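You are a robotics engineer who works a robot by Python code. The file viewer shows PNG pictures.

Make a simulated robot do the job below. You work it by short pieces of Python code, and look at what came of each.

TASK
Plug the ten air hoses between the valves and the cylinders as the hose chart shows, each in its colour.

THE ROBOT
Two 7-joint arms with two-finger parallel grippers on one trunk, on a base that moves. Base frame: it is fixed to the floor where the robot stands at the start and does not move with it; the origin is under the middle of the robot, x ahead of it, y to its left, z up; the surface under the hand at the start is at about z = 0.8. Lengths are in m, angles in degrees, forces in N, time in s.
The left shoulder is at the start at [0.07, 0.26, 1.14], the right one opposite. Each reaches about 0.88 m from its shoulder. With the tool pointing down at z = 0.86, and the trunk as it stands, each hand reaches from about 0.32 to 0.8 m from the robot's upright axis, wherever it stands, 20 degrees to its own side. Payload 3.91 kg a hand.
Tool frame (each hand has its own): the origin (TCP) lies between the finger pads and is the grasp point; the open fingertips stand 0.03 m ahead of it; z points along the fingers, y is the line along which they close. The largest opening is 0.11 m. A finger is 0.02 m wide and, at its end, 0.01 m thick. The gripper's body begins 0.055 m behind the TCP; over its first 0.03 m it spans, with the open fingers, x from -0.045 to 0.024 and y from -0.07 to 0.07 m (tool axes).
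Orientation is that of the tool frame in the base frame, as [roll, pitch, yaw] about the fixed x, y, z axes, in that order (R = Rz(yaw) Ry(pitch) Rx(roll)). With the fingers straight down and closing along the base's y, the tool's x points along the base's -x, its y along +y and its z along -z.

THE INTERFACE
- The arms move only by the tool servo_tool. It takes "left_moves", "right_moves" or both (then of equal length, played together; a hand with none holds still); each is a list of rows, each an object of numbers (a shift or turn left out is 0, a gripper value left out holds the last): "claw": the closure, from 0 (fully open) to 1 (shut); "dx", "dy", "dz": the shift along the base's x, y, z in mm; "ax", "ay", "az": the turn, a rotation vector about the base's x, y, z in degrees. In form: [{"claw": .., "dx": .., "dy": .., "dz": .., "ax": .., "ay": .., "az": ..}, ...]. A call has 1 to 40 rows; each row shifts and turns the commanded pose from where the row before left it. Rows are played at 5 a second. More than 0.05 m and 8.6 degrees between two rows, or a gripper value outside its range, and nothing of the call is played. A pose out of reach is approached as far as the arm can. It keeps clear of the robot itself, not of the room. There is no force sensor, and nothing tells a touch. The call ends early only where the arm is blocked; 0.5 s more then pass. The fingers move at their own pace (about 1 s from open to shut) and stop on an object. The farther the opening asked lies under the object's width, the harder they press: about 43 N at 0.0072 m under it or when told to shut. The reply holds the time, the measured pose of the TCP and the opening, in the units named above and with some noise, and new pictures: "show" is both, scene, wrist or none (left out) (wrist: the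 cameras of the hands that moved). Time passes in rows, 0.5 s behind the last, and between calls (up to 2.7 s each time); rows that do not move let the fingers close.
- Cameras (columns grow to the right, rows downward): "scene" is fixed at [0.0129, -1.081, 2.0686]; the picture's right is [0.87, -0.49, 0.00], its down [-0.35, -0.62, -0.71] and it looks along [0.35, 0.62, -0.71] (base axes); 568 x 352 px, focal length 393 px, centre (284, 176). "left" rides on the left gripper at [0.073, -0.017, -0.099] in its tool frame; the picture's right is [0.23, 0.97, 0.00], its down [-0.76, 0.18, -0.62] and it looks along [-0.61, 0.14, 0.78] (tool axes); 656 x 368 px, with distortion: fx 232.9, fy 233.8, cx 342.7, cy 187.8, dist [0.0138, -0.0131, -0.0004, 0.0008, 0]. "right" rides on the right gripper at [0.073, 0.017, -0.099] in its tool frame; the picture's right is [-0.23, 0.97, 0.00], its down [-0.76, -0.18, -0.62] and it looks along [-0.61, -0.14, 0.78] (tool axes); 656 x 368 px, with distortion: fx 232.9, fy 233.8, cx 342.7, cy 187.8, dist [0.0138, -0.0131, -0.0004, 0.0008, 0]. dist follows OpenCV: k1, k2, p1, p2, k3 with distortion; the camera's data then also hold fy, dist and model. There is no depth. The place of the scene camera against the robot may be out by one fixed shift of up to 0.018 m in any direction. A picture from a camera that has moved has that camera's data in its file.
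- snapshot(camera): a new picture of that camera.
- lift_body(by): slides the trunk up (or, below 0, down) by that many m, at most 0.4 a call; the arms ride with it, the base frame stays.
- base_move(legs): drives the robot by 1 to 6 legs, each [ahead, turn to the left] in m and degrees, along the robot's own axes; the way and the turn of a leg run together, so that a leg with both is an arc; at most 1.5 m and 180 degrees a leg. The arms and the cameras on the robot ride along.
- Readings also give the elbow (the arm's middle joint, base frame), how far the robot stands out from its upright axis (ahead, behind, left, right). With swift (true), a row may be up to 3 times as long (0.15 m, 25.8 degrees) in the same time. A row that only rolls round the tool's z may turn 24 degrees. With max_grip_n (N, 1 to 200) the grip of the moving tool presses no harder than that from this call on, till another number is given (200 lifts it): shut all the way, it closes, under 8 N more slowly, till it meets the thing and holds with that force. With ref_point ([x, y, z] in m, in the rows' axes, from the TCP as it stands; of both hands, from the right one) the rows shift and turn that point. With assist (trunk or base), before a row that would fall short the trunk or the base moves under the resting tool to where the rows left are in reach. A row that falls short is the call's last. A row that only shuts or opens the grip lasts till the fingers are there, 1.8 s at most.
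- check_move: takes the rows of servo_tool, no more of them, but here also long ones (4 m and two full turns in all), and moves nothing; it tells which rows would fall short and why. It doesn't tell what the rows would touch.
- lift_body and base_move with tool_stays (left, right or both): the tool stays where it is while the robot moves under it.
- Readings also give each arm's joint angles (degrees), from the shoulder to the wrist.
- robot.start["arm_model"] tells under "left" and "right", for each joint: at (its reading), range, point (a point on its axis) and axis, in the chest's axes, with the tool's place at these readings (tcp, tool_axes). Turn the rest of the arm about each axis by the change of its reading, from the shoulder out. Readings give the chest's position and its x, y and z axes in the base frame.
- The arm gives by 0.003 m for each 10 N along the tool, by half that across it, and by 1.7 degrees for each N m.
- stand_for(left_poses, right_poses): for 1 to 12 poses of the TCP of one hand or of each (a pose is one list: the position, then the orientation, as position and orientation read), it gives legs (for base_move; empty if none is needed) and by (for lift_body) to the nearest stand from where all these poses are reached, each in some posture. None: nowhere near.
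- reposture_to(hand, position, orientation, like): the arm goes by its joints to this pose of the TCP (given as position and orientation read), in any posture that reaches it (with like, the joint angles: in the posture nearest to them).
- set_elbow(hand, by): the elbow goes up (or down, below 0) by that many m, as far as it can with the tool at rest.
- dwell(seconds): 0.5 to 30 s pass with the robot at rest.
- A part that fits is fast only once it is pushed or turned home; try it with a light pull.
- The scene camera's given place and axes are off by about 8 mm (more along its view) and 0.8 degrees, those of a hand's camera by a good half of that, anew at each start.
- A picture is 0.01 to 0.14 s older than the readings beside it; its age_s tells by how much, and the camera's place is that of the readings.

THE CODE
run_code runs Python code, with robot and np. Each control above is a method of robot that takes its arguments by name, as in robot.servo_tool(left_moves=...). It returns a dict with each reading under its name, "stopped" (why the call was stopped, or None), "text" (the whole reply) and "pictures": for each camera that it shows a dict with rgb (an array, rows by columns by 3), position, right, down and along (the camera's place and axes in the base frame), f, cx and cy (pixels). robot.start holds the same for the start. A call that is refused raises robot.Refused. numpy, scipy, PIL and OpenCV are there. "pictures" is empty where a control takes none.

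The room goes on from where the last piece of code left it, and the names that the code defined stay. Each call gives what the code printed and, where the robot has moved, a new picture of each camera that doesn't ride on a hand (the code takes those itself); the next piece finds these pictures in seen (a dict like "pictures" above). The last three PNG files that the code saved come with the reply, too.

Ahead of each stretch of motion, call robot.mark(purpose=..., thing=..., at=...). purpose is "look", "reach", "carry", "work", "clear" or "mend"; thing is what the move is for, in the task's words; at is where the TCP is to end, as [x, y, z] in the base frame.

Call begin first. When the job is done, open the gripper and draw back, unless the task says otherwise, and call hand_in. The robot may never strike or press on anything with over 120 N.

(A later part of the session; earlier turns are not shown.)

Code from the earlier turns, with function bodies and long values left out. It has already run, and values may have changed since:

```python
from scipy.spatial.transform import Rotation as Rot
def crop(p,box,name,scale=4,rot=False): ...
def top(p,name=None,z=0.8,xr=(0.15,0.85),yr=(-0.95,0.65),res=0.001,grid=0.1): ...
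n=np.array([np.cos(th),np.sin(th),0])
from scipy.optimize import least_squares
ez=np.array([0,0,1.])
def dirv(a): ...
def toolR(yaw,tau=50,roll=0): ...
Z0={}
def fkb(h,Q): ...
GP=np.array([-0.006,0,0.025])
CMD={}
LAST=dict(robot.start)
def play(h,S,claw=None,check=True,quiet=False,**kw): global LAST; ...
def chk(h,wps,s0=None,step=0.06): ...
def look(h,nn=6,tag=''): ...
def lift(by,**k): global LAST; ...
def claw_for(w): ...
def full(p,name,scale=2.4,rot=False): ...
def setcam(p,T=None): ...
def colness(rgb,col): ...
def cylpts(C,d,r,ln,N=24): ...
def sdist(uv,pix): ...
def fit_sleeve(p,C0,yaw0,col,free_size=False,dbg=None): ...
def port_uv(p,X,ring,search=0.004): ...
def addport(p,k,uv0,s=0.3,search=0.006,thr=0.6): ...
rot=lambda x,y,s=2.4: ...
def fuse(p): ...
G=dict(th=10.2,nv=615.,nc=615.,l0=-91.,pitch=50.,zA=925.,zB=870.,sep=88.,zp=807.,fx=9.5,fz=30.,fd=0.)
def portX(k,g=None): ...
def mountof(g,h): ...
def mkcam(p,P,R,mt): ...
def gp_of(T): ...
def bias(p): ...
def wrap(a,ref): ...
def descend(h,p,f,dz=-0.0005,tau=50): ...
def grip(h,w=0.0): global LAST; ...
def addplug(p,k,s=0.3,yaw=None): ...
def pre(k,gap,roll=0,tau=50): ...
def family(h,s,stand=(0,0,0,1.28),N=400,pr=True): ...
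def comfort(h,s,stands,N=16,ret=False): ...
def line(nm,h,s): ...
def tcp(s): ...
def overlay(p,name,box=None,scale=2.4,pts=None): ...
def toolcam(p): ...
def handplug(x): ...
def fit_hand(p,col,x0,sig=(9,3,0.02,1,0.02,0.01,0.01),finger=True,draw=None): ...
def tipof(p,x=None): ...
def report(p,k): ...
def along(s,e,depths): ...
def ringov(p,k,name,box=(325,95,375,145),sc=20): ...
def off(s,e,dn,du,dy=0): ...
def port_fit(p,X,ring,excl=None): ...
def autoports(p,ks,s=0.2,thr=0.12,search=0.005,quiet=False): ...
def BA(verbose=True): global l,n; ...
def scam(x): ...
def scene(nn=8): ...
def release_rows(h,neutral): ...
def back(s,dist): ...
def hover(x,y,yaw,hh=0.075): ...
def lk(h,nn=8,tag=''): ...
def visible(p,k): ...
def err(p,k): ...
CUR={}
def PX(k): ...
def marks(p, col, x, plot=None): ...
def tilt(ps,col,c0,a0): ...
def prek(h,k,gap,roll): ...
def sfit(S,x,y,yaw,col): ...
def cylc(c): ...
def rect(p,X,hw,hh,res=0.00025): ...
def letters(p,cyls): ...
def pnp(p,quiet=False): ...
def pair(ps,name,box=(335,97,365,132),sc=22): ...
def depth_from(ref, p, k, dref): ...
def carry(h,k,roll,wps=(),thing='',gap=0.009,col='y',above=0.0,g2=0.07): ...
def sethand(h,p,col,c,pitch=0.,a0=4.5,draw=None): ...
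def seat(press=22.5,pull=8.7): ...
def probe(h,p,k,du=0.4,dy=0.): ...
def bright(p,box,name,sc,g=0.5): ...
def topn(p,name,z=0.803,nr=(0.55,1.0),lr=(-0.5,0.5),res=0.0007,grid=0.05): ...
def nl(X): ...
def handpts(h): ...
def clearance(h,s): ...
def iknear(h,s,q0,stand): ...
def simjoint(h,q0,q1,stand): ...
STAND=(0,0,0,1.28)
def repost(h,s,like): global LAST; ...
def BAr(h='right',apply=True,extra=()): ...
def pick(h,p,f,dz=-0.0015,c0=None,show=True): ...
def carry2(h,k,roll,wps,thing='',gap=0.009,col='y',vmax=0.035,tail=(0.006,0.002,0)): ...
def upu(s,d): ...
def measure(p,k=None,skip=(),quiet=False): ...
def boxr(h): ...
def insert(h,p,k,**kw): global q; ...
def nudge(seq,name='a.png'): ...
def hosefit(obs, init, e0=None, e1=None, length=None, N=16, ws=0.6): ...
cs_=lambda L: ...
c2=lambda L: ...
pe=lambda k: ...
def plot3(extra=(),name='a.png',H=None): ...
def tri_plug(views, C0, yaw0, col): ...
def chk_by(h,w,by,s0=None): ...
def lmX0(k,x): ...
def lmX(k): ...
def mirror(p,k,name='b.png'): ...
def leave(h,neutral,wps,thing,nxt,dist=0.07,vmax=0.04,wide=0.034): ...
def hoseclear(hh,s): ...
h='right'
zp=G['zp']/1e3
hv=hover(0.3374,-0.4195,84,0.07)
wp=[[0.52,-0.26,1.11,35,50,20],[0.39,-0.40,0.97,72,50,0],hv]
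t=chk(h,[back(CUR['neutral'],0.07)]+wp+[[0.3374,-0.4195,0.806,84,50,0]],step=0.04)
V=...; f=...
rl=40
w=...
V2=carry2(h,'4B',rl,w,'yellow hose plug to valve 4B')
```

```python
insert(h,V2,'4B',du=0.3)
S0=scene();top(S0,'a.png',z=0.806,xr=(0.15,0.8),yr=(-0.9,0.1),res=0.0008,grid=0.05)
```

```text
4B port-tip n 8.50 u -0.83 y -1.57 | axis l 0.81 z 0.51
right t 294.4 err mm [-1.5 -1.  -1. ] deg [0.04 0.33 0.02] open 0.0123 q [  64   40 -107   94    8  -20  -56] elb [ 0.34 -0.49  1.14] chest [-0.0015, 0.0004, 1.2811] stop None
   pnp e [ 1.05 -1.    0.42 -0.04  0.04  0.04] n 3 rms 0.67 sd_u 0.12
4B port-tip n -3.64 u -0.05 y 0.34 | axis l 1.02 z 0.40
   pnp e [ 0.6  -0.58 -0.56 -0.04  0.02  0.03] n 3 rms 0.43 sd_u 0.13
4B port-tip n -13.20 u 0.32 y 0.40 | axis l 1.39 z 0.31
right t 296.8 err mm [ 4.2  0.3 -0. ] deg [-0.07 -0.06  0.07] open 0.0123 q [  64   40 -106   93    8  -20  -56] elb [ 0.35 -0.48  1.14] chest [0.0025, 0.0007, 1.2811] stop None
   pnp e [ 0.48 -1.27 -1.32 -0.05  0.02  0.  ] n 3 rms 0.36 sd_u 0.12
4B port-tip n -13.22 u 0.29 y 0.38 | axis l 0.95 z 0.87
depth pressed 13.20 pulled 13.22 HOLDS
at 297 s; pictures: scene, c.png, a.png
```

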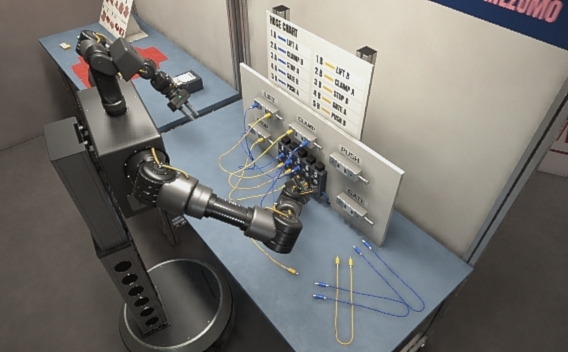

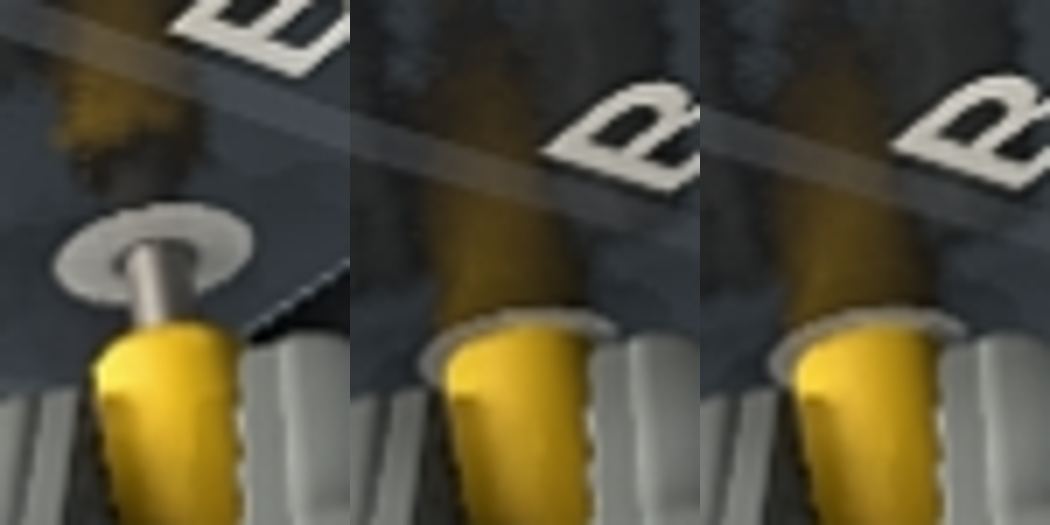

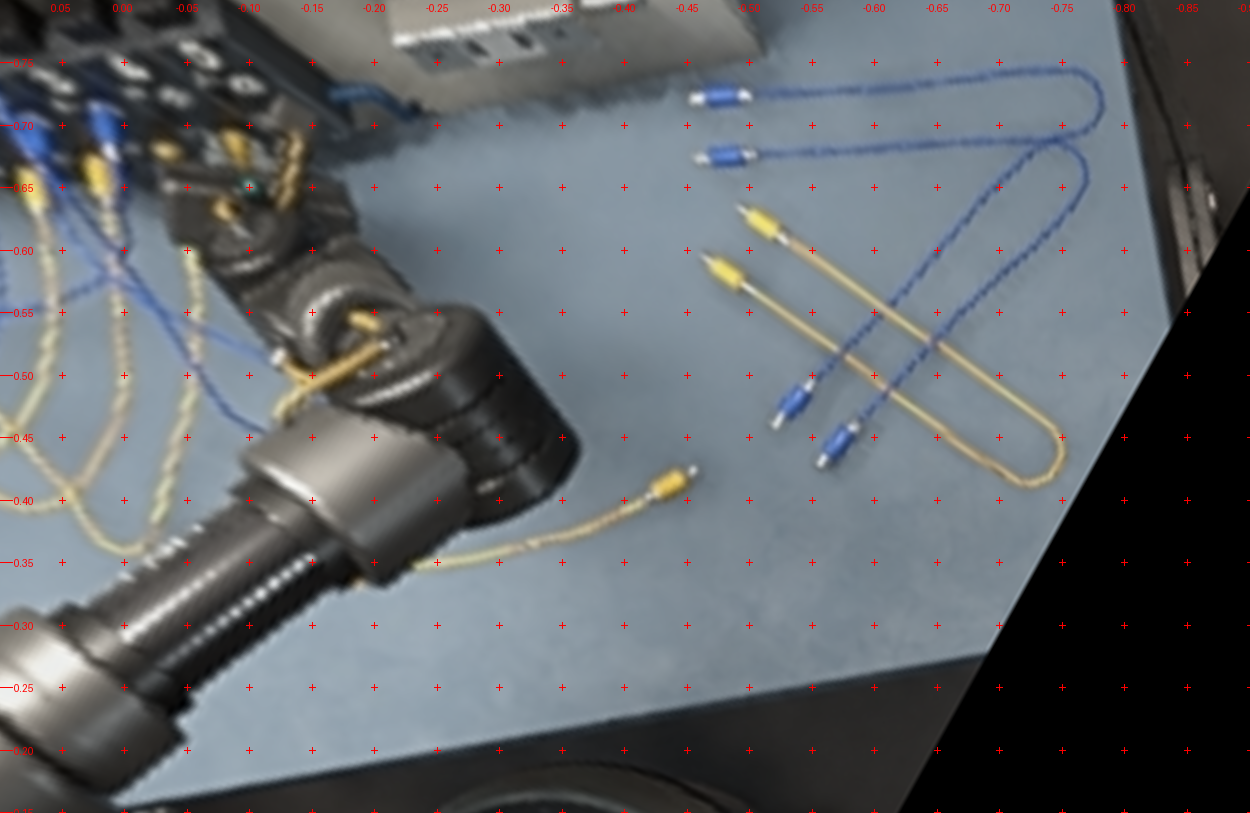

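```python
C0=sfit(S0,0.412,-0.437,-60,'y');print(C0)
hv=hover(C0[0],C0[1],-60,0.075)
for wp in ([[0.50,-0.27,0.96,-15,45,20],hv],[[0.50,-0.29,0.95,-10,35,25],[0.44,-0.38,0.92,-45,38,10],hv],[[0.50,-0.29,0.93,-25,55,30],hv]):
    print(chk(h,[back(CUR['neutral'],0.07)]+wp+[[*C0,-60,50,0]],step=0.04))
    for rl in(35,0,-25):
        print('   ',rl,chk(h,[back(CUR['neutral'],0.07)]+wp+[[*C0,-60,50,0],[0.45,-0.42,0.88,-45,50,rl*0.3],pre('GATEA',0.08,rl),pre('GATEA',-0.02,rl)],step=0.04)[:170])
print(comfort(h,[*C0,-60,50,0],[STAND],N=32,ret=True),Z0[h][4])
```

```text
[ 0.413  -0.4361  0.806 ]
right hand would fall short: row 6, 7, 8, 9, 10, 11, 12 (row 6: joint 3 at its end (1 is at the shoulder); short by 0.004 m and 1.0 degrees; another posture of the arm reaches the last pose; with assist the robot looks for a place from which the rows are in reach)
    35 right hand would fall short: row 6, 7, 8, 9, 10, 11, 12, 13, 14, 15, 16, 17, 18, 19, 20, 21, 22 (row 6: the arm can't take that pose from this posture; short by 0.004 m a
    0 right hand would fall short: row 7, 8, 9, 10, 11, 12, 13, 14, 15 (row 7: joint 3, 5 at its end (1 is at the shoulder); short by 0.039 m and 12.0 degrees; another posture 
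    -25 right hand would fall short: row 6, 7, 8, 9, 10, 11, 12, 13, 14, 15, 16 (row 6: the arm can't take that pose from this posture; short by 0.014 m and 4.0 degrees; another 
right hand would fall short: row 10, 11, 12, 13 (row 10: joint 3, 5 at its end (1 is at the shoulder); short by 0.027 m and 10.0 degrees; another posture of the arm reaches the last pose; with assist the robot looks for a place from which the rows are in reach)
    35 right hand would fall short: row 9, 10, 11, 12, 13, 14, 15, 16 (row 9: joint 3, 5 at its end (1 is at the shoulder); short by 0.013 m and 5.0 degrees; another posture of 
    0 right hand would fall short: row 9, 10, 11, 12, 13, 14, 15, 16 (row 9: joint 3, 5 at its end (1 is at the shoulder); short by 0.006 m and 2.0 degrees; another posture of 
    -25 right hand would fall short: row 9, 10, 11, 12, 13, 14, 15, 16, 17 (row 9: joint 3, 5 at its end (1 is at the shoulder); short by 0.008 m and 3.0 degrees; another posture
right hand would fall short: row 6, 7, 8, 9, 10, 11 (row 6: joint 5, 7 at its end (1 is at the shoulder); short by 0.009 m and 3.0 degrees; another posture of the arm reaches the last pose; with assist the robot looks for a place from which the rows are in reach)
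    35 right hand would fall short: row 6, 7, 8, 9, 10, 11, 12, 13, 14 (row 6: joint 5, 7 at its end (1 is at the shoulder); short by 0.004 m and 2.0 degrees; another posture of
    0 right hand would fall short: row 7, 8, 9, 10, 11, 12, 13, 14, 15, 16 (row 7: joint 5, 7 at its end (1 is at the shoulder); short by 0.037 m and 12.0 degrees; another post
    -25 right hand would fall short: row 6, 7, 8, 9, 10, 11, 12, 13, 14, 15, 16, 17 (row 6: joint 5, 7 at its end (1 is at the shoulder); short by 0.003 m and 1.0 degrees; anothe
(array([3.]), array([[  11.4109,   47.3446,  -45.1715,  114.6974,  -32.4213, -103.6761,  -42.2566]])) [[ -66.  170.]
 [ -23.  147.]
 [-147.  147.]
 [   2.  144.]
 [ -84.   84.]
 [-115.  115.]
 [-172.  172.]]
at 297 s; pictures: scene
```

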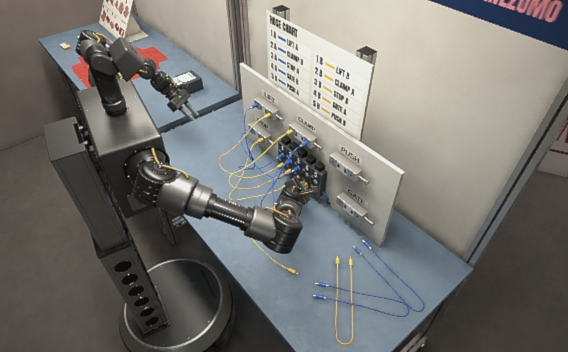

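```python
for hd_ in(-60,-45,-30):
    print(hd_);family(h,[*C0,hd_,50,0],STAND)
print('left',comfort('left',[*C0,-60,50,0],[STAND,(0,0,0,1.2),(0,0,-20,1.28),(0,0,-20,1.2)],N=32,ret=True))
```

```text
-60
   sw -34 [  2 -23  21 113  56 -35 146] [ 0.11 -0.12  0.93]
   sw -9 [ -2  -6  -2 112  78 -42 153] [ 0.09 -0.22  0.9 ]
   sw 44 [   2   27  -10  111  -84 -111  -25] [ 0.11 -0.43  0.94]
   sw 61 [   6   40  -29  113  -55 -106  -34] [ 0.13 -0.49  0.98]
   sw 74 [  13   48  -48  115  -29 -103  -44] [ 0.15 -0.53  1.02]
   sw 88 [  28   54  -77  115    4 -103  -56] [ 0.19 -0.55  1.07]
   sw 98 [  42   54 -101  115   26 -103  -65] [ 0.23 -0.55  1.09]
   sw 108 [  54   50 -122  114   49 -105  -73] [ 0.27 -0.53  1.11]
-45
   sw -28 [ -4 -23  27 118  33 -45 150] [ 0.07 -0.13  0.92]
   sw -4 [-11  -5   5 117  53 -49 159] [ 0.03 -0.23  0.9 ]
   sw 22 [ -9  15 -18 116  76 -54 168] [ 0.04 -0.35  0.91]
   sw 79 [ 11  45 -37 115 -84 -98  -9] [ 0.15 -0.52  1.01]
   sw 91 [ 20  53 -56 117 -60 -95 -18] [ 0.17 -0.55  1.05]
   sw 100 [ 31  58 -76 118 -37 -93 -28] [ 0.19 -0.56  1.09]
   sw 109 [ 44  59 -99 119 -13 -92 -39] [ 0.22 -0.57  1.12]
   sw 120 [  60   55 -128  119   20  -93  -54] [ 0.26 -0.56  1.14]
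   sw 128 [  67   49 -145  118   45  -93  -64] [ 0.3  -0.53  1.15]
-30
   sw -107 [ 61 -21 147 118 -68 -62 128] [ 0.37 -0.14  1.08]
   sw -23 [ -5 -23  44 120  -8 -53 165] [ 0.06 -0.13  0.92]
   sw 25 [ -20   13    0  120   29  -54 -172] [-0.03 -0.34  0.92]
   sw 57 [ -16   37  -28  119   52  -58 -158] [ 0.01 -0.48  0.97]
   sw 64 [ 168  138  144  119   57  -59 -155] [ 0.03 -0.5   0.99]
   sw 76 [  -5   48  -51  118   65  -61 -150] [ 0.07 -0.53  1.01]
   sw 91 [  10   54  -75  118   76  -64 -143] [ 0.12 -0.55  1.04]
   sw 149 [  65   45 -127  117  -84  -88   41] [ 0.32 -0.51  1.14]
   sw 156 [  74   43 -142  119  -59  -86   27] [ 0.34 -0.5   1.18]
left (array([-1.    , -1.    ,  5.9154,  8.5166]), array([[  33.2834,  -23.    ,  -77.7718,   47.0936,   -8.113 ,  -39.2043, -142.2356],
       [  33.9255,  -23.    ,  -72.1603,   64.0009,   -7.4824,  -47.5551, -146.2674],
       [  45.6299,  -17.0846,  -87.8991,   54.9033,   -4.444 ,  -42.4677, -115.8031],
       [  51.4568,  -14.4834,  -82.5214,   68.6819,  -16.552 ,  -53.3243, -107.7674]]))
at 297 s; pictures: none, as the robot has not moved
```

```python
def T2s(P,R,ref):
    f=lambda x:Rot.from_matrix(toolR(*x)@R.T).as_rotvec()
    x=least_squares(f,np.array(ref[3:],float)).x;return np.r_[P+R@GP,x]
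def jpath(h,s0,q0,s1,q1,N=10,stand=None):
    bx,by,hd,cz=STAND if stand is None else stand;t=np.linspace(0,1,N+1)[:,None]
    P,R,PT,AX=fkb(h,np.array(q0)*(1-t)+np.array(q1)*t);P=P+[bx,by,cz];out=[];ref=s0
    for a,b in zip(P,R): ref=T2s(a,b,ref);out.append(ref)
    out=np.array(out);out+=(np.array(s0)-out[0])*(1-t)+(np.array(s1)-out[-1])*t;return out
bk=back(CUR['neutral'],0.07);qn=np.array(LAST['right_joint angles'],float);qb,_=iknear(h,bk,qn,STAND)
hv=hover(C0[0],C0[1],-60,0.06)
for like in([28,54,-77,115,4,-100,-56],[42,54,-101,115,26,-100,-65],[20,52,-62,115,-12,-100,-50]):
    qh,er=iknear(h,hv,like,STAND);J=jpath(h,bk,qb,hv,qh);print(qb.round(),qh.round(),er.round(4));print(J[::2].round(2))
    print(chk(h,[bk]+list(J[1:])+[[*C0,-60,50,0]],step=0.03))
```

```text
[  66.   50. -107.  107.    7.  -23.  -58.] [  28.   56.  -72.  126.    6. -112.  -62.] 0.0
[[  0.59  -0.18   0.9   10.07  49.81  40.  ]
 [  0.58  -0.22   0.88  -5.65  47.18  34.89]
 [  0.56  -0.26   0.87 -20.56  45.39  28.05]
 [  0.52  -0.32   0.85 -34.39  45.05  19.67]
 [  0.47  -0.37   0.85 -47.36  46.51  10.13]
 [  0.41  -0.42   0.87 -60.    50.     0.  ]]
every row is in reach
[  66.   50. -107.  107.    7.  -23.  -58.] [  47.   56. -101.  126.   25. -112.  -65.] 0.0
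[[  0.59  -0.18   0.9   10.07  49.81  40.  ]
 [  0.59  -0.22   0.89  -4.54  49.08  34.08]
 [  0.57  -0.27   0.87 -19.08  48.33  27.31]
 [  0.53  -0.33   0.86 -33.23  47.96  19.42]
 [  0.47  -0.38   0.86 -46.84  48.38  10.29]
 [  0.41  -0.42   0.87 -60.    50.     0.  ]]
every row is in reach
[  66.   50. -107.  107.    7.  -23.  -58.] [  16.   52.  -53.  126.   -8. -112.  -60.] 0.0
[[  0.59  -0.18   0.9   10.07  49.81  40.  ]
 [  0.58  -0.21   0.88  -5.88  45.92  35.52]
 [  0.56  -0.25   0.86 -20.79  43.39  28.79]
 [  0.52  -0.3    0.85 -34.43  43.    20.19]
 [  0.47  -0.36   0.85 -47.23  45.11  10.33]
 [  0.41  -0.42   0.87 -60.    50.     0.  ]]
every row is in reach
at 297 s; pictures: scene
```

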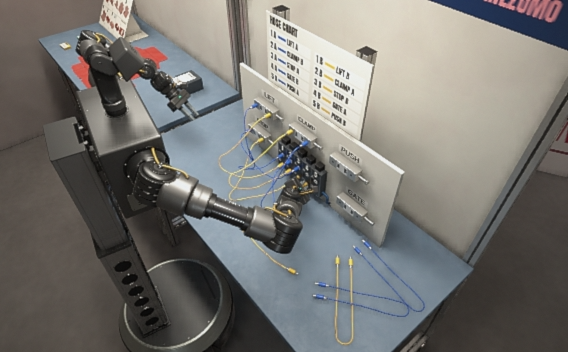

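```python
OPEN=0.028
qh,er=iknear(h,hv,[42,54,-101,115,26,-100,-65],STAND);J=jpath(h,bk,qb,hv,qh)
wp=list(J[2::2])
if leave(h,CUR['neutral'],wp,'yellow hose plug in valve 4B',('reach','yellow hose plug for GATE A'),dist=0.07):
    V=lk(h);f=fit_sleeve(V,C0,-60,'y');f['col']='y';print(f);overlay(V,'a.png',scale=2)
    print(chk(h,[[*f['C'],f['yaw'],50,0]],step=0.02))
```

```text
right t 301.3 err mm [ 0.8 -2.5 -1.1] deg [ 0.24 -0.01 -0.05] open 0.0344 q [  44   57  -96  126   23 -112  -65] elb [ 0.23 -0.56  1.11] chest [-0.0004, 0.0007, 1.2804] stop None
{'C': array([ 0.4139, -0.4342,  0.806 ]), 'yaw': np.float64(-59.65179429216786), 'r': np.float64(0.0070112351974746506), 'ln': np.float64(0.023960838118412004), 'uv': array([349.3782, 168.7056]), 'rms': np.float64(0.08166840936854357), 'col': 'y'}
every row is in reach
at 301 s; pictures: scene, a.png
```

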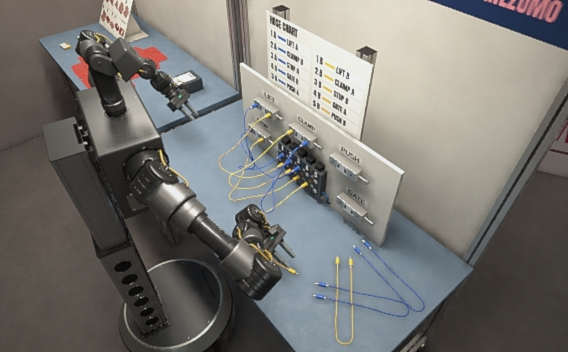

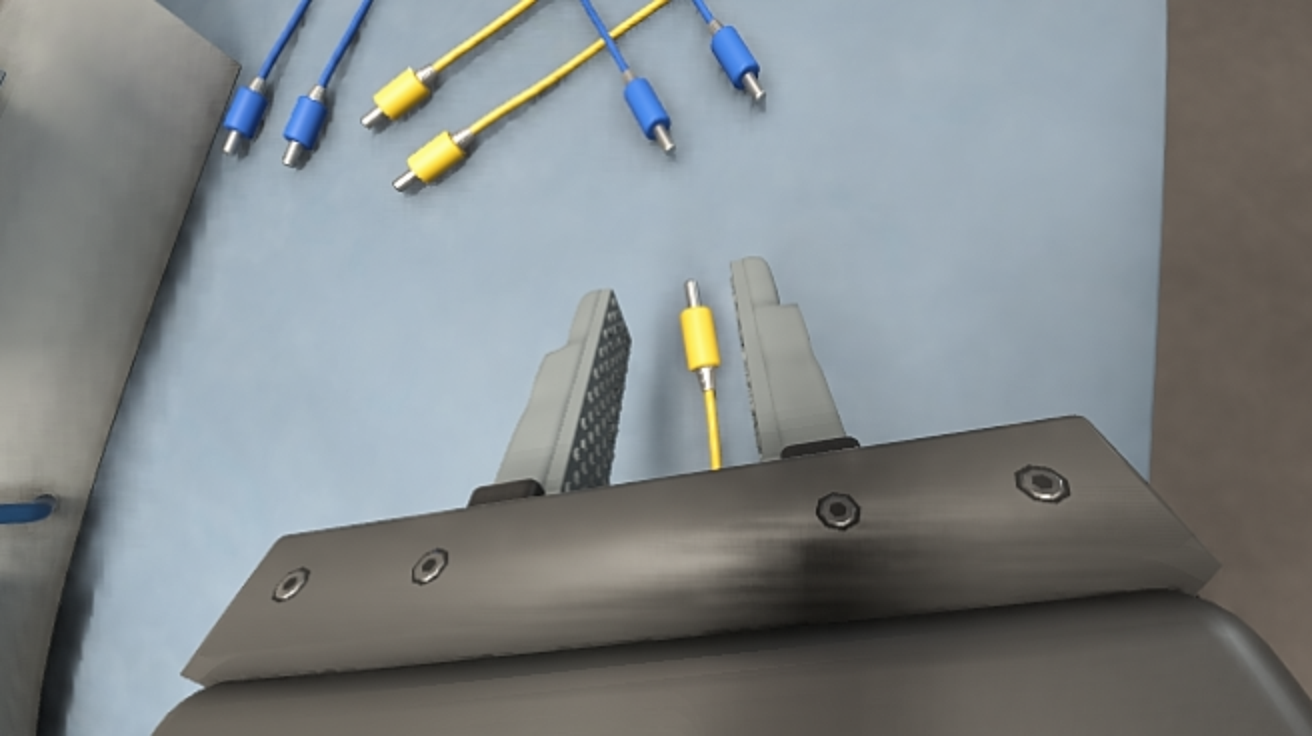

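```python
Va,Vb=pick(h,V,f)
def jto(h,s0,s1,like=None,N=10,q0=None):
    qn=np.array(LAST[h+'_joint angles'],float) if q0 is None else q0;qa,_=iknear(h,s0,qn,STAND);qb,er=iknear(h,s1,qa if like is None else like,STAND)
    if er>1e-3: print('no ik',er)
    return jpath(h,np.array(s0,float),qa,np.array(s1,float),qb,N),qb
s=CMD[h].copy();up=s+[0.008,-0.004,0.04,3,0,0]
for rl in(30,20):
    J,qb=jto(h,up,prek(h,'GATEA',0.06,rl),[55,55,-95,100,10,-30,-65]);print(qb.round());print(J[::2].round(2))
    w=[up]+list(J[2::2]);t=chk(h,w+[prek(h,'GATEA',-0.022,rl)],step=0.03);print(t)
    if 'every row' in t: break
```

```text
right t 302.8 err mm [ 1.5 -1.2  2.8] deg [-0.05 -0.11  0.03] open 0.0344 q [  40   53  -98  115   22 -104  -62] elb [ 0.23 -0.55  1.09] chest [-0.001, 0.0012, 1.2806] stop None
right t 303.6 err mm [ 1.1 -0.7  2. ] deg [-0.46 -0.2  -0.33] open 0.0124 q [  40   53  -98  115   21 -104  -61] elb [ 0.23 -0.54  1.08] chest [-0.0001, 0.0005, 1.2809] stop None
from readings [ 5.54  0.29 -0.73]
tilt [-0.78  0.53] a [4.22 5.52]
hand [ 5.3  -0.05 -0.26 -0.21 -0.13  6.95 23.85] 0.062
[ 64.  66. -96. 102.  -5.  -9. -67.]
[[  0.42  -0.43   0.84 -56.65  50.     0.  ]
 [  0.49  -0.42   0.85 -42.91  49.99   8.07]
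 [  0.54  -0.39   0.86 -28.99  50.46  14.44]
 [  0.58  -0.37   0.88 -15.3   50.76  19.71]
 [  0.6   -0.35   0.9   -2.23  50.59  24.65]
 [  0.6   -0.34   0.92  10.07  50.13  30.  ]]
every row is in reach
at 304 s; pictures: scene, a.png
```

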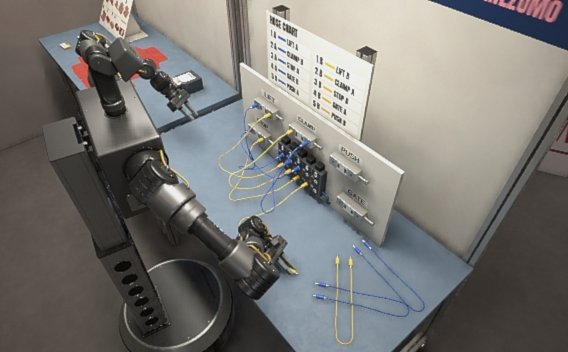

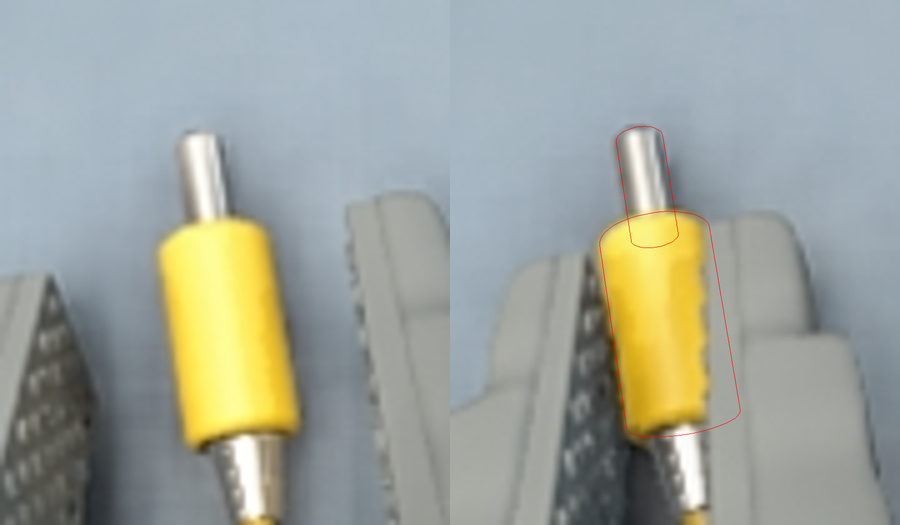

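```python
w=[up]+[J[i]+[0,0,dz_,0,0,0] for i,dz_ in((2,0.01),(4,0.018),(6,0.018),(8,0.012),(10,0))]
if 'every row' not in chk(h,w+[prek(h,'GATEA',-0.022,rl)],step=0.03): w=[up]+list(J[2::2])
V2=carry2(h,'GATEA',rl,w,'yellow hose plug to GATE A')
```

```text
right t 307.5 err mm [ 1.3 -2.7  1.2] deg [ 0.05 -0.07 -0.21] open 0.0123 q [ 48  58 -66  92 -21  -7 -74] elb [ 0.25 -0.56  1.14] chest [0.0007, -0.0005, 1.2806] stop None
145 ['4A[-1.2  0.3]q0.12r3.56', '5A[-1.3  0.3]q0.10r3.72', '5B[-1.2  0.4]q0.09r3.59', 'GATEA[-1.2  0.7]q0.07r3.42', 'GATEB[-1.4  1.1]q0.09r3.47']
   ['A@GATE[-1.3  0.9]0.98', 'B@GATE[-1.4  1.2]0.96']
   pnp e [ 0.6  -0.51 -0.63 -0.07 -0.01  0.04] n 7 rms 0.49 sd_u 0.09
hand [ 5.15 -0.02 -0.26 -0.06 -0.13  6.95 24.13] 0.065
GATEA port-tip n 7.41 u -2.34 y -2.98 | axis l -0.12 z 0.11
at 308 s; pictures: scene, a.png, b.png
```

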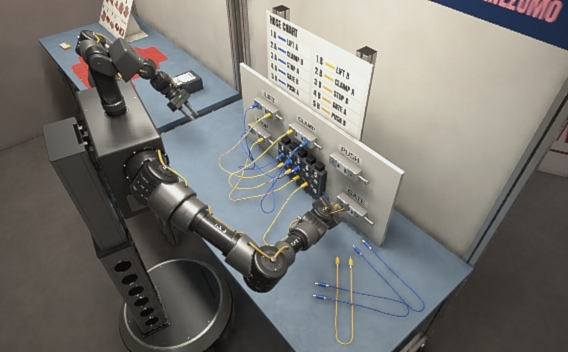

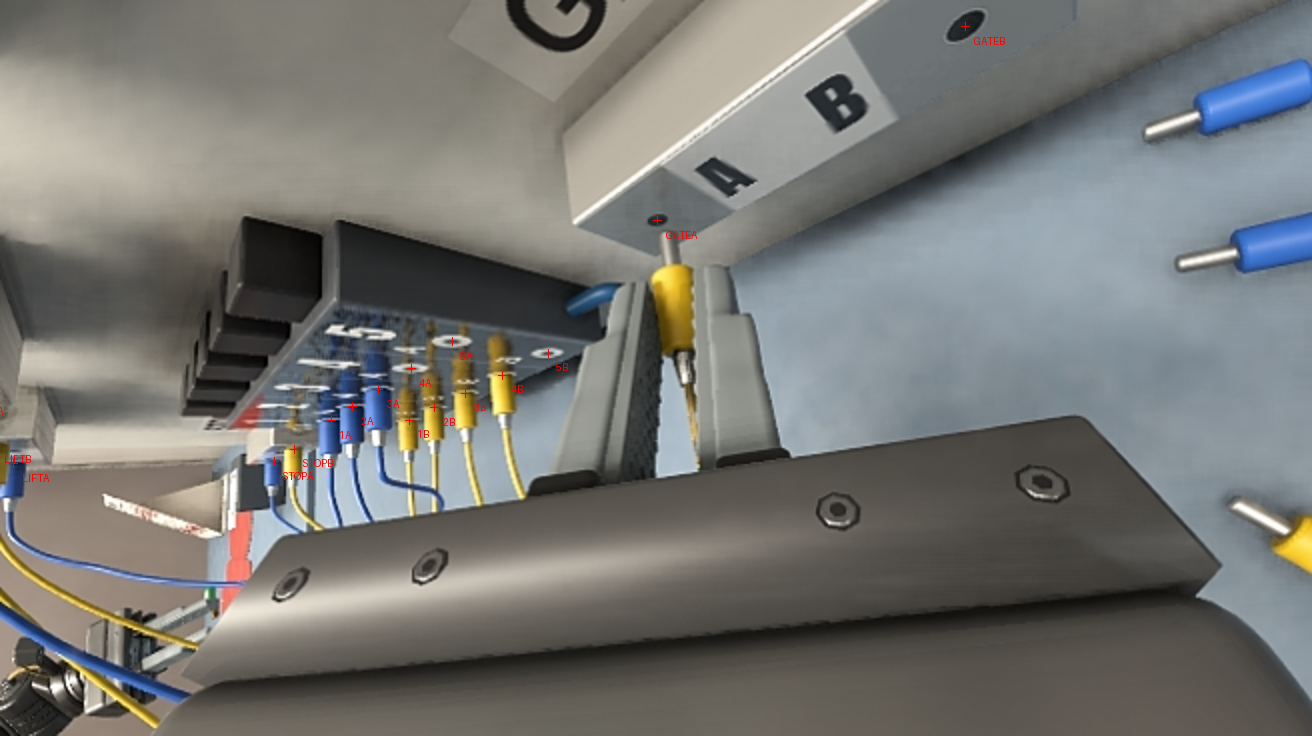

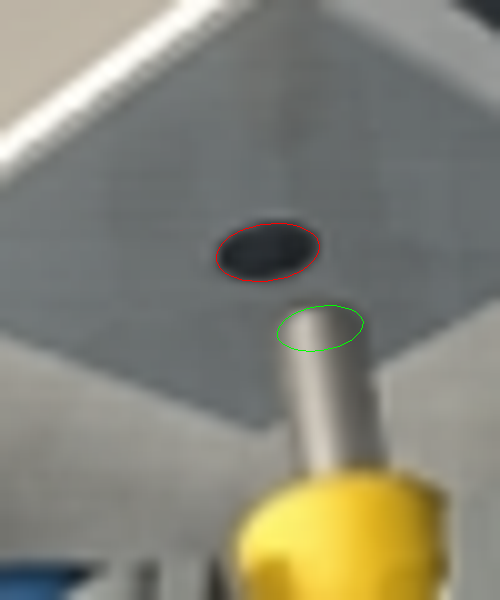

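```python
def closer(h,p,k,gap=4.0):
    e=err(p,k);s=CMD[h].copy();g=e@n*1e3
    play(h,[off(s,e,-(g+gap)/2,0),off(s,e,-gap,0)],check=False)
    p=lk(h,8,'pre '+k);measure(p,quiet=True);err(p,k);ringov(p,k,'b.png',(310,90,356,136),12);return p
V2=closer(h,V2,'GATEA',4.5)
```

```text
GATEA port-tip n 7.41 u -2.34 y -2.98 | axis l -0.12 z 0.11
right t 308.4 err mm [ 0.3 -2.1  0.3] deg [ 0.05 -0.07 -0.21] open 0.0123 q [ 48  57 -66  92 -21  -8 -74] elb [ 0.25 -0.56  1.14] chest [0.0007, -0.0004, 1.2806] stop None
   ['A@GATE[-2.7  1.1]0.97', 'B@GATE[-3.1  1.4]0.95']
   pnp e [ 0.76 -1.06 -1.25 -0.04  0.    0.03] n 7 rms 0.5 sd_u 0.08
GATEA port-tip n 5.24 u 0.97 y -0.13 | axis l -0.14 z 0.13
at 308 s; pictures: scene, b.png
```

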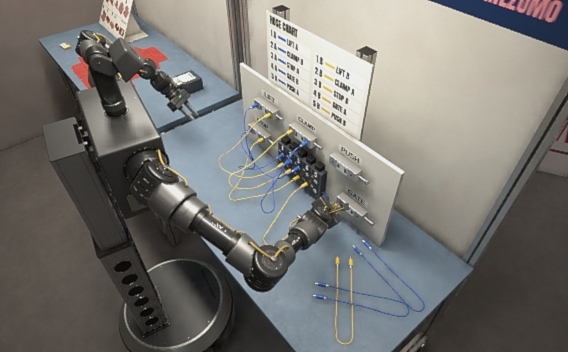

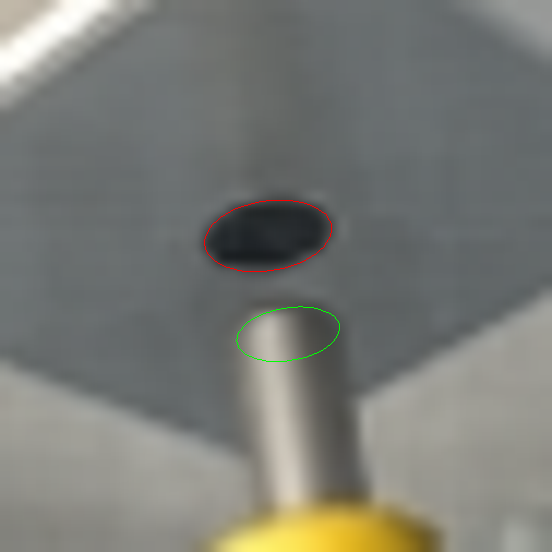

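```python
insert(h,V2,'GATEA',du=0.1)
S0=scene();top(S0,'a.png',z=0.806,xr=(0.15,0.8),yr=(-0.9,0.1),res=0.0008,grid=0.05)
```

```text
GATEA port-tip n 5.24 u 0.97 y -0.13 | axis l -0.14 z 0.13
right t 309.9 err mm [ 0.3 -2.8  0.1] deg [ 0.05 -0.07 -0.11] open 0.0123 q [ 49  56 -66  90 -22  -7 -74] elb [ 0.25 -0.56  1.14] chest [-0.0004, -0.0002, 1.2797] stop None
   ['A@GATE[-1.  -0.1]0.98', 'B@GATE[-1.4  0.2]0.96']
   pnp e [-0.14 -0.55 -0.21 -0.04 -0.   -0.01] n 6 rms 0.57 sd_u 0.11
GATEA port-tip n -3.69 u -0.16 y -0.10 | axis l -0.10 z 0.05
   ['A@GATE[-2.2  1.1]0.97', 'B@GATE[-2.4  1.4]0.96']
   pnp e [ 0.73 -0.78 -1.01 -0.02 -0.   -0.01] n 5 rms 0.57 sd_u 0.11
GATEA port-tip n -13.35 u 0.27 y -0.14 | axis l 0.40 z -0.56
right t 312.3 err mm [ 5.2 -1.2  0.7] deg [ 0.05 -0.28 -0.24] open 0.0123 q [ 50  55 -66  88 -22  -7 -74] elb [ 0.26 -0.56  1.13] chest [0.0015, -0.0015, 1.2799] stop None
   ['A@GATE[-2.9  0.8]0.97', 'B@GATE[-3.3  1. ]0.96']
   pnp e [ 0.52 -1.13 -1.23 -0.01  0.    0.01] n 5 rms 0.49 sd_u 0.11
GATEA port-tip n -13.34 u 0.18 y -0.13 | axis l -0.18 z 0.29
depth pressed 13.35 pulled 13.34 HOLDS
at 312 s; pictures: scene, c.png, a.png
```

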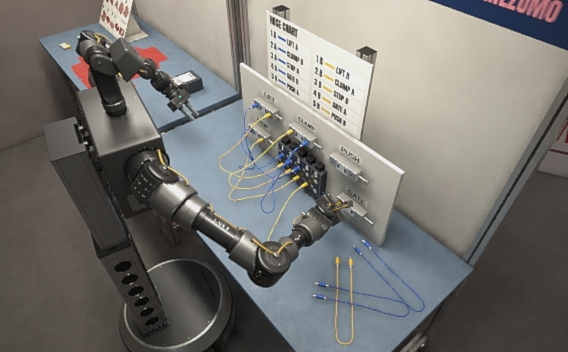

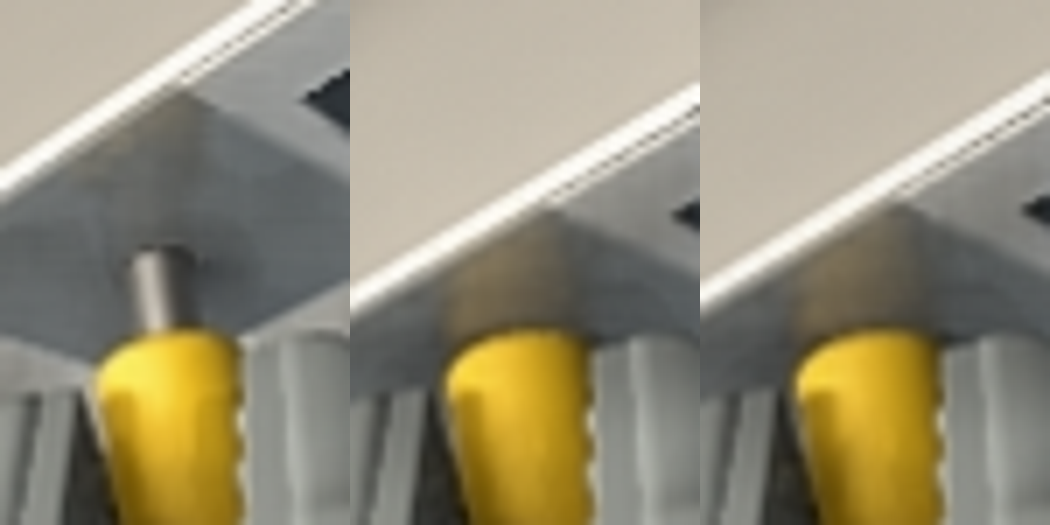

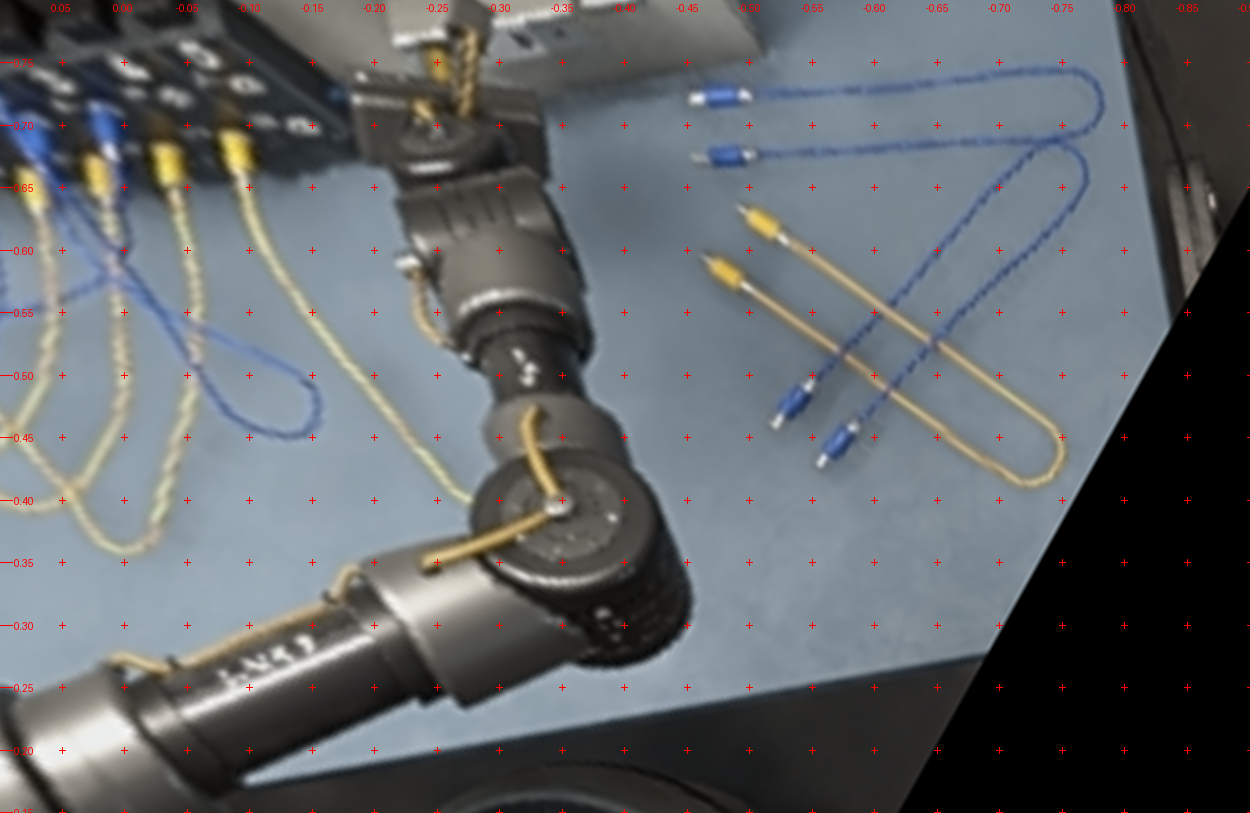

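```python
fB1b=fit_sleeve(V,[0.444,-0.571,zp],138,'b');fB1a=fit_sleeve(V,[0.476,-0.536,zp],138,'b');print(fB1b['C'],fB1b['yaw'],fB1a['C'],fB1a['yaw'])
for hd_,taus in((138,(-30,-15,0,15,30,50)),(125,(-30,-15,0,15,30,50)),(-42,(0,15,30,40))):
    print(hd_,[ (t_,)+tuple(int(a) for a in comfort(h,[0.444,-0.571,zp,hd_,t_,0],[STAND,(0,0,0,1.18)],N=32)) for t_ in taus])
for xy in((0.30,-0.45),(0.32,-0.35),(0.32,-0.25),(0.33,-0.17)):
    print(xy,'tau50',[(a,int(comfort(h,[*xy,zp,a,50,0],[STAND],N=24)[0])) for a in(80,95,105,115,125)],'rev',[(a,int(comfort(h,[*xy,zp,a,15,0],[STAND],N=24)[0])) for a in(-70,-90,-110)])
```

```text
[ 0.449  -0.5697  0.8063] 137.70070677948684 [ 0.4814 -0.5345  0.8063] 137.93064760013687
138 [(-30, 32, 15), (-15, 20, 13), (0, 25, 14), (15, 16, 7), (30, 1, 0), (50, -1, -1)]
125 [(-30, 14, 12), (-15, 20, 13), (0, 13, 12), (15, 17, 8), (30, 2, 5), (50, -1, 1)]
-42 [(0, 28, 19), (15, 34, 22), (30, 45, 27), (40, 33, 31)]
(0.3, -0.45) tau50 [(80, 17), (95, 7), (105, 11), (115, 13), (125, 13)] rev [(-70, 19), (-90, 14), (-110, 16)]
(0.32, -0.35) tau50 [(80, 23), (95, 14), (105, 7), (115, 4), (125, 8)] rev [(-70, 12), (-90, 13), (-110, 10)]
(0.32, -0.25) tau50 [(80, 27), (95, 22), (105, 17), (115, 12), (125, 5)] rev [(-70, 10), (-90, 11), (-110, 11)]
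(0.33, -0.17) tau50 [(80, 32), (95, 28), (105, 23), (115, 20), (125, 16)] rev [(-70, 10), (-90, 13), (-110, 14)]
at 312 s; pictures: none, as the robot has not moved
```

```python
OPEN=0.032
Cb=np.array([0.4475,-0.570,zp]);g=[*Cb,-42,22,0]
hv=np.array(g)+np.r_[-dirv(-42)*0.005+ez*0.06,0,0,0]
bk=back(CUR['neutral'],0.07);J,qb=jto(h,bk,hv);print(qb.round(),J[::2].round(2))
drag=[[0.40,-0.55,0.845,-48,22,0],[0.32,-0.48,0.835,-72,20,0],[0.305,-0.23,0.808,-85,20,0]]
for wp in([[0.54,-0.45,0.94,-18,35,15],hv],list(J[2::2])):
    t=chk(h,[bk]+wp+[g]+drag,step=0.04);print(t)
    if 'every row' in t: break
if 'every row' in t:
    leave(h,CUR['neutral'],wp,'yellow hose plug in GATE A',('reach','blue hose plug for valve 4A',g),dist=0.07,wide=0.032)
    V=lk(h);f=fit_sleeve(V,Cb,138,'b');print(f);overlay(V,'a.png',scale=2);S0=scene();top(S0,'b.png',z=0.806,xr=(0.15,0.8),yr=(-0.9,0.1),res=0.0008,grid=0.05)
```

```text
[ 49.  75. -67. 104. -65. -34. -27.] [[  0.62  -0.35   0.96  10.07  50.13  30.  ]
 [  0.59  -0.39   0.92  -3.13  38.23  27.84]
 [  0.56  -0.43   0.9  -15.09  29.24  22.74]
 [  0.52  -0.48   0.88 -25.34  23.67  15.75]
 [  0.48  -0.52   0.87 -34.15  21.38   7.89]
 [  0.44  -0.57   0.87 -42.    22.     0.  ]]
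every row is in reach
right t 316.0 err mm [ 1.6 -2.2 -0.1] deg [ 0.2  -0.05  0.07] open 0.0327 q [ 49  75 -67 103 -65 -33 -28] elb [ 0.17 -0.62  1.21] chest [0.0002, -0.0004, 1.2795] stop None
{'C': array([ 0.4471, -0.5675,  0.8063]), 'yaw': np.float64(137.74123582236817), 'r': np.float64(0.006684051650922038), 'ln': np.float64(0.024662016461721524), 'uv': array([345.6077, 149.4911]), 'rms': np.float64(0.059483825409043144)}
at 316 s; pictures: scene, a.png, b.png
```

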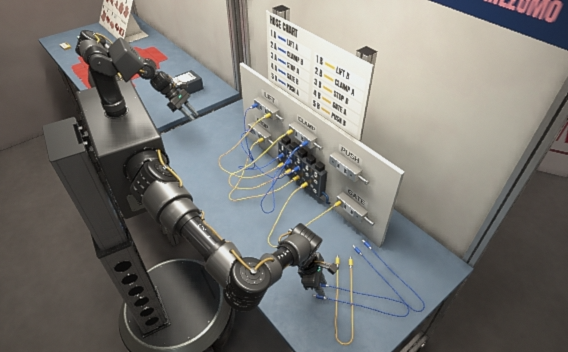

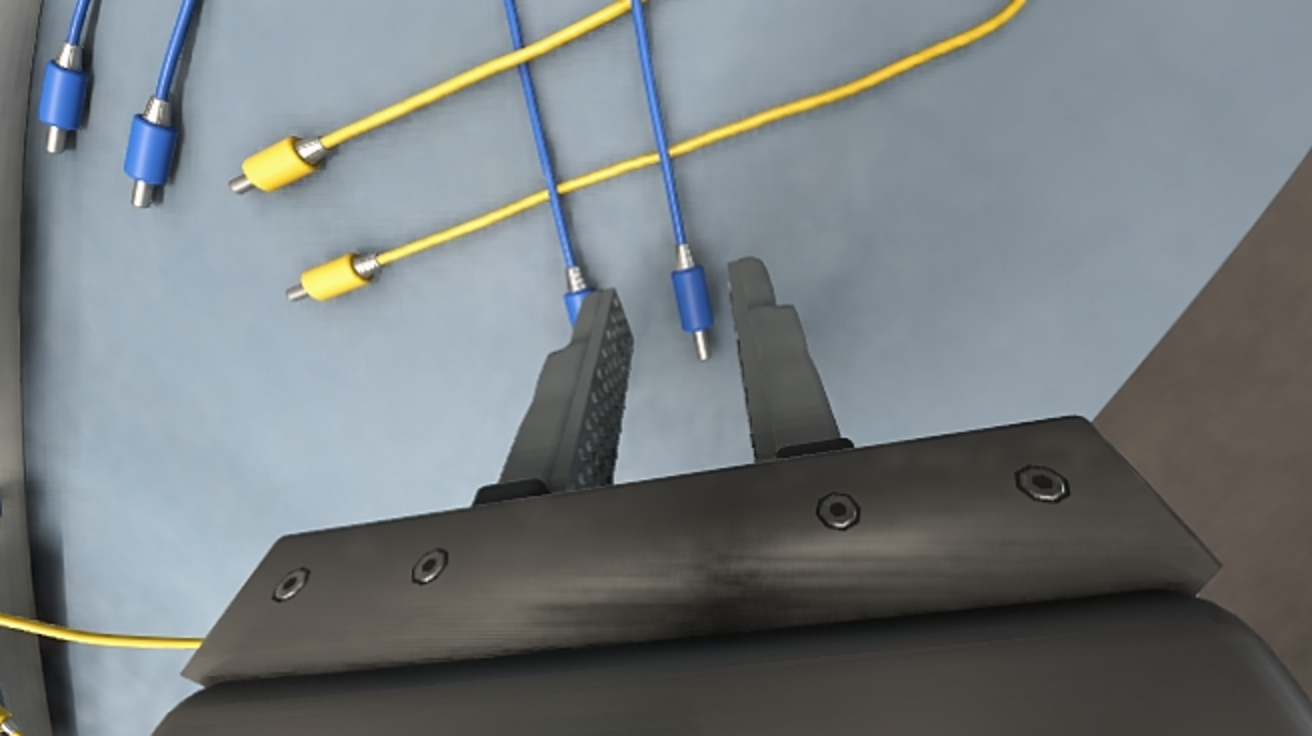

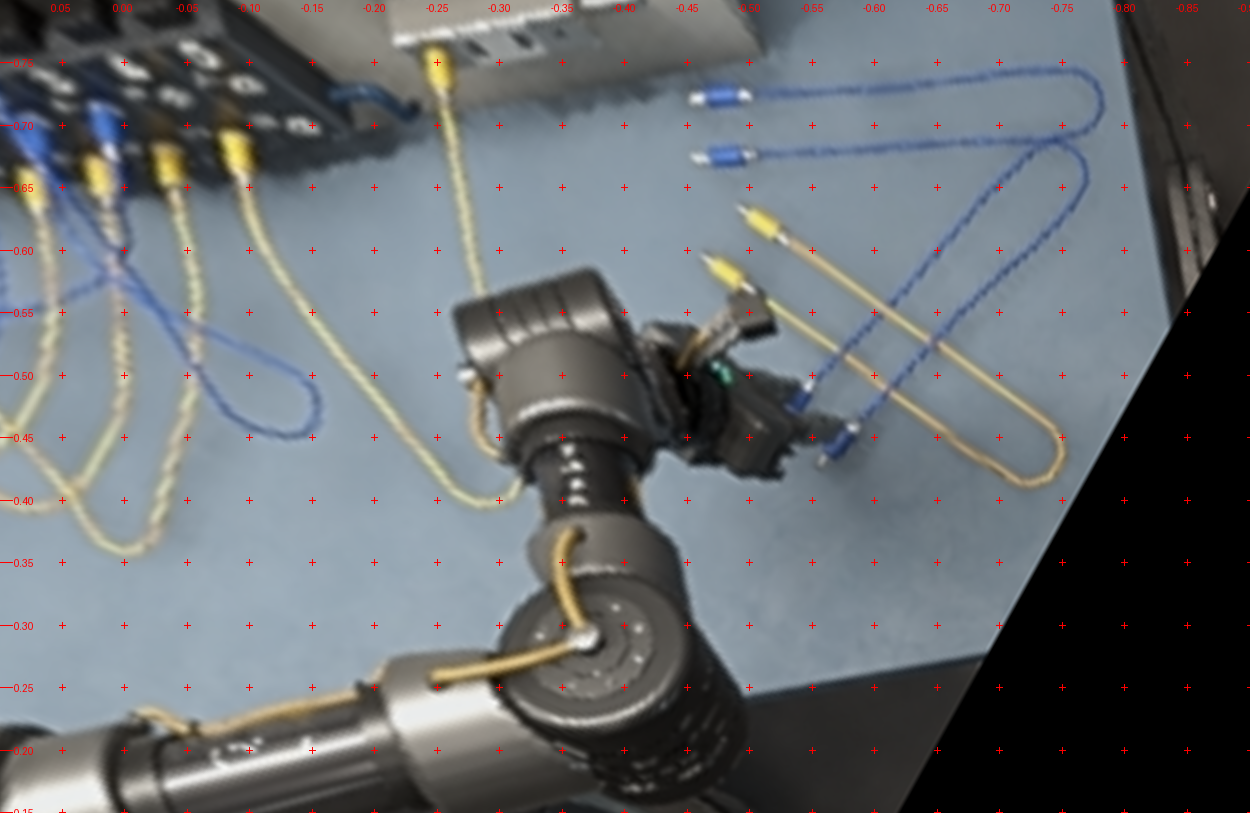

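```python
crop(V,(235,0,365,110),'a.png',9);top(V,'b.png',z=0.803,xr=(0.38,0.75),yr=(-0.8,-0.42),res=0.0004,grid=0.05)
for hd_,tau in((-42,40),(-42,55),(-42,70)):
    print(tau,[int(comfort(h,[*p_,hd_,tau,0],[STAND],N=24)[0]) for p_ in((0.59,-0.655,zp),(0.65,-0.71,0.84),(0.68,-0.735,0.92),(0.70,-0.75,1.0))])
```

```text
40 [56, 30, 22, 9]
55 [42, 43, 41, 39]
70 [52, 41, 45, 48]
at 316 s; pictures: a.png, b.png
```

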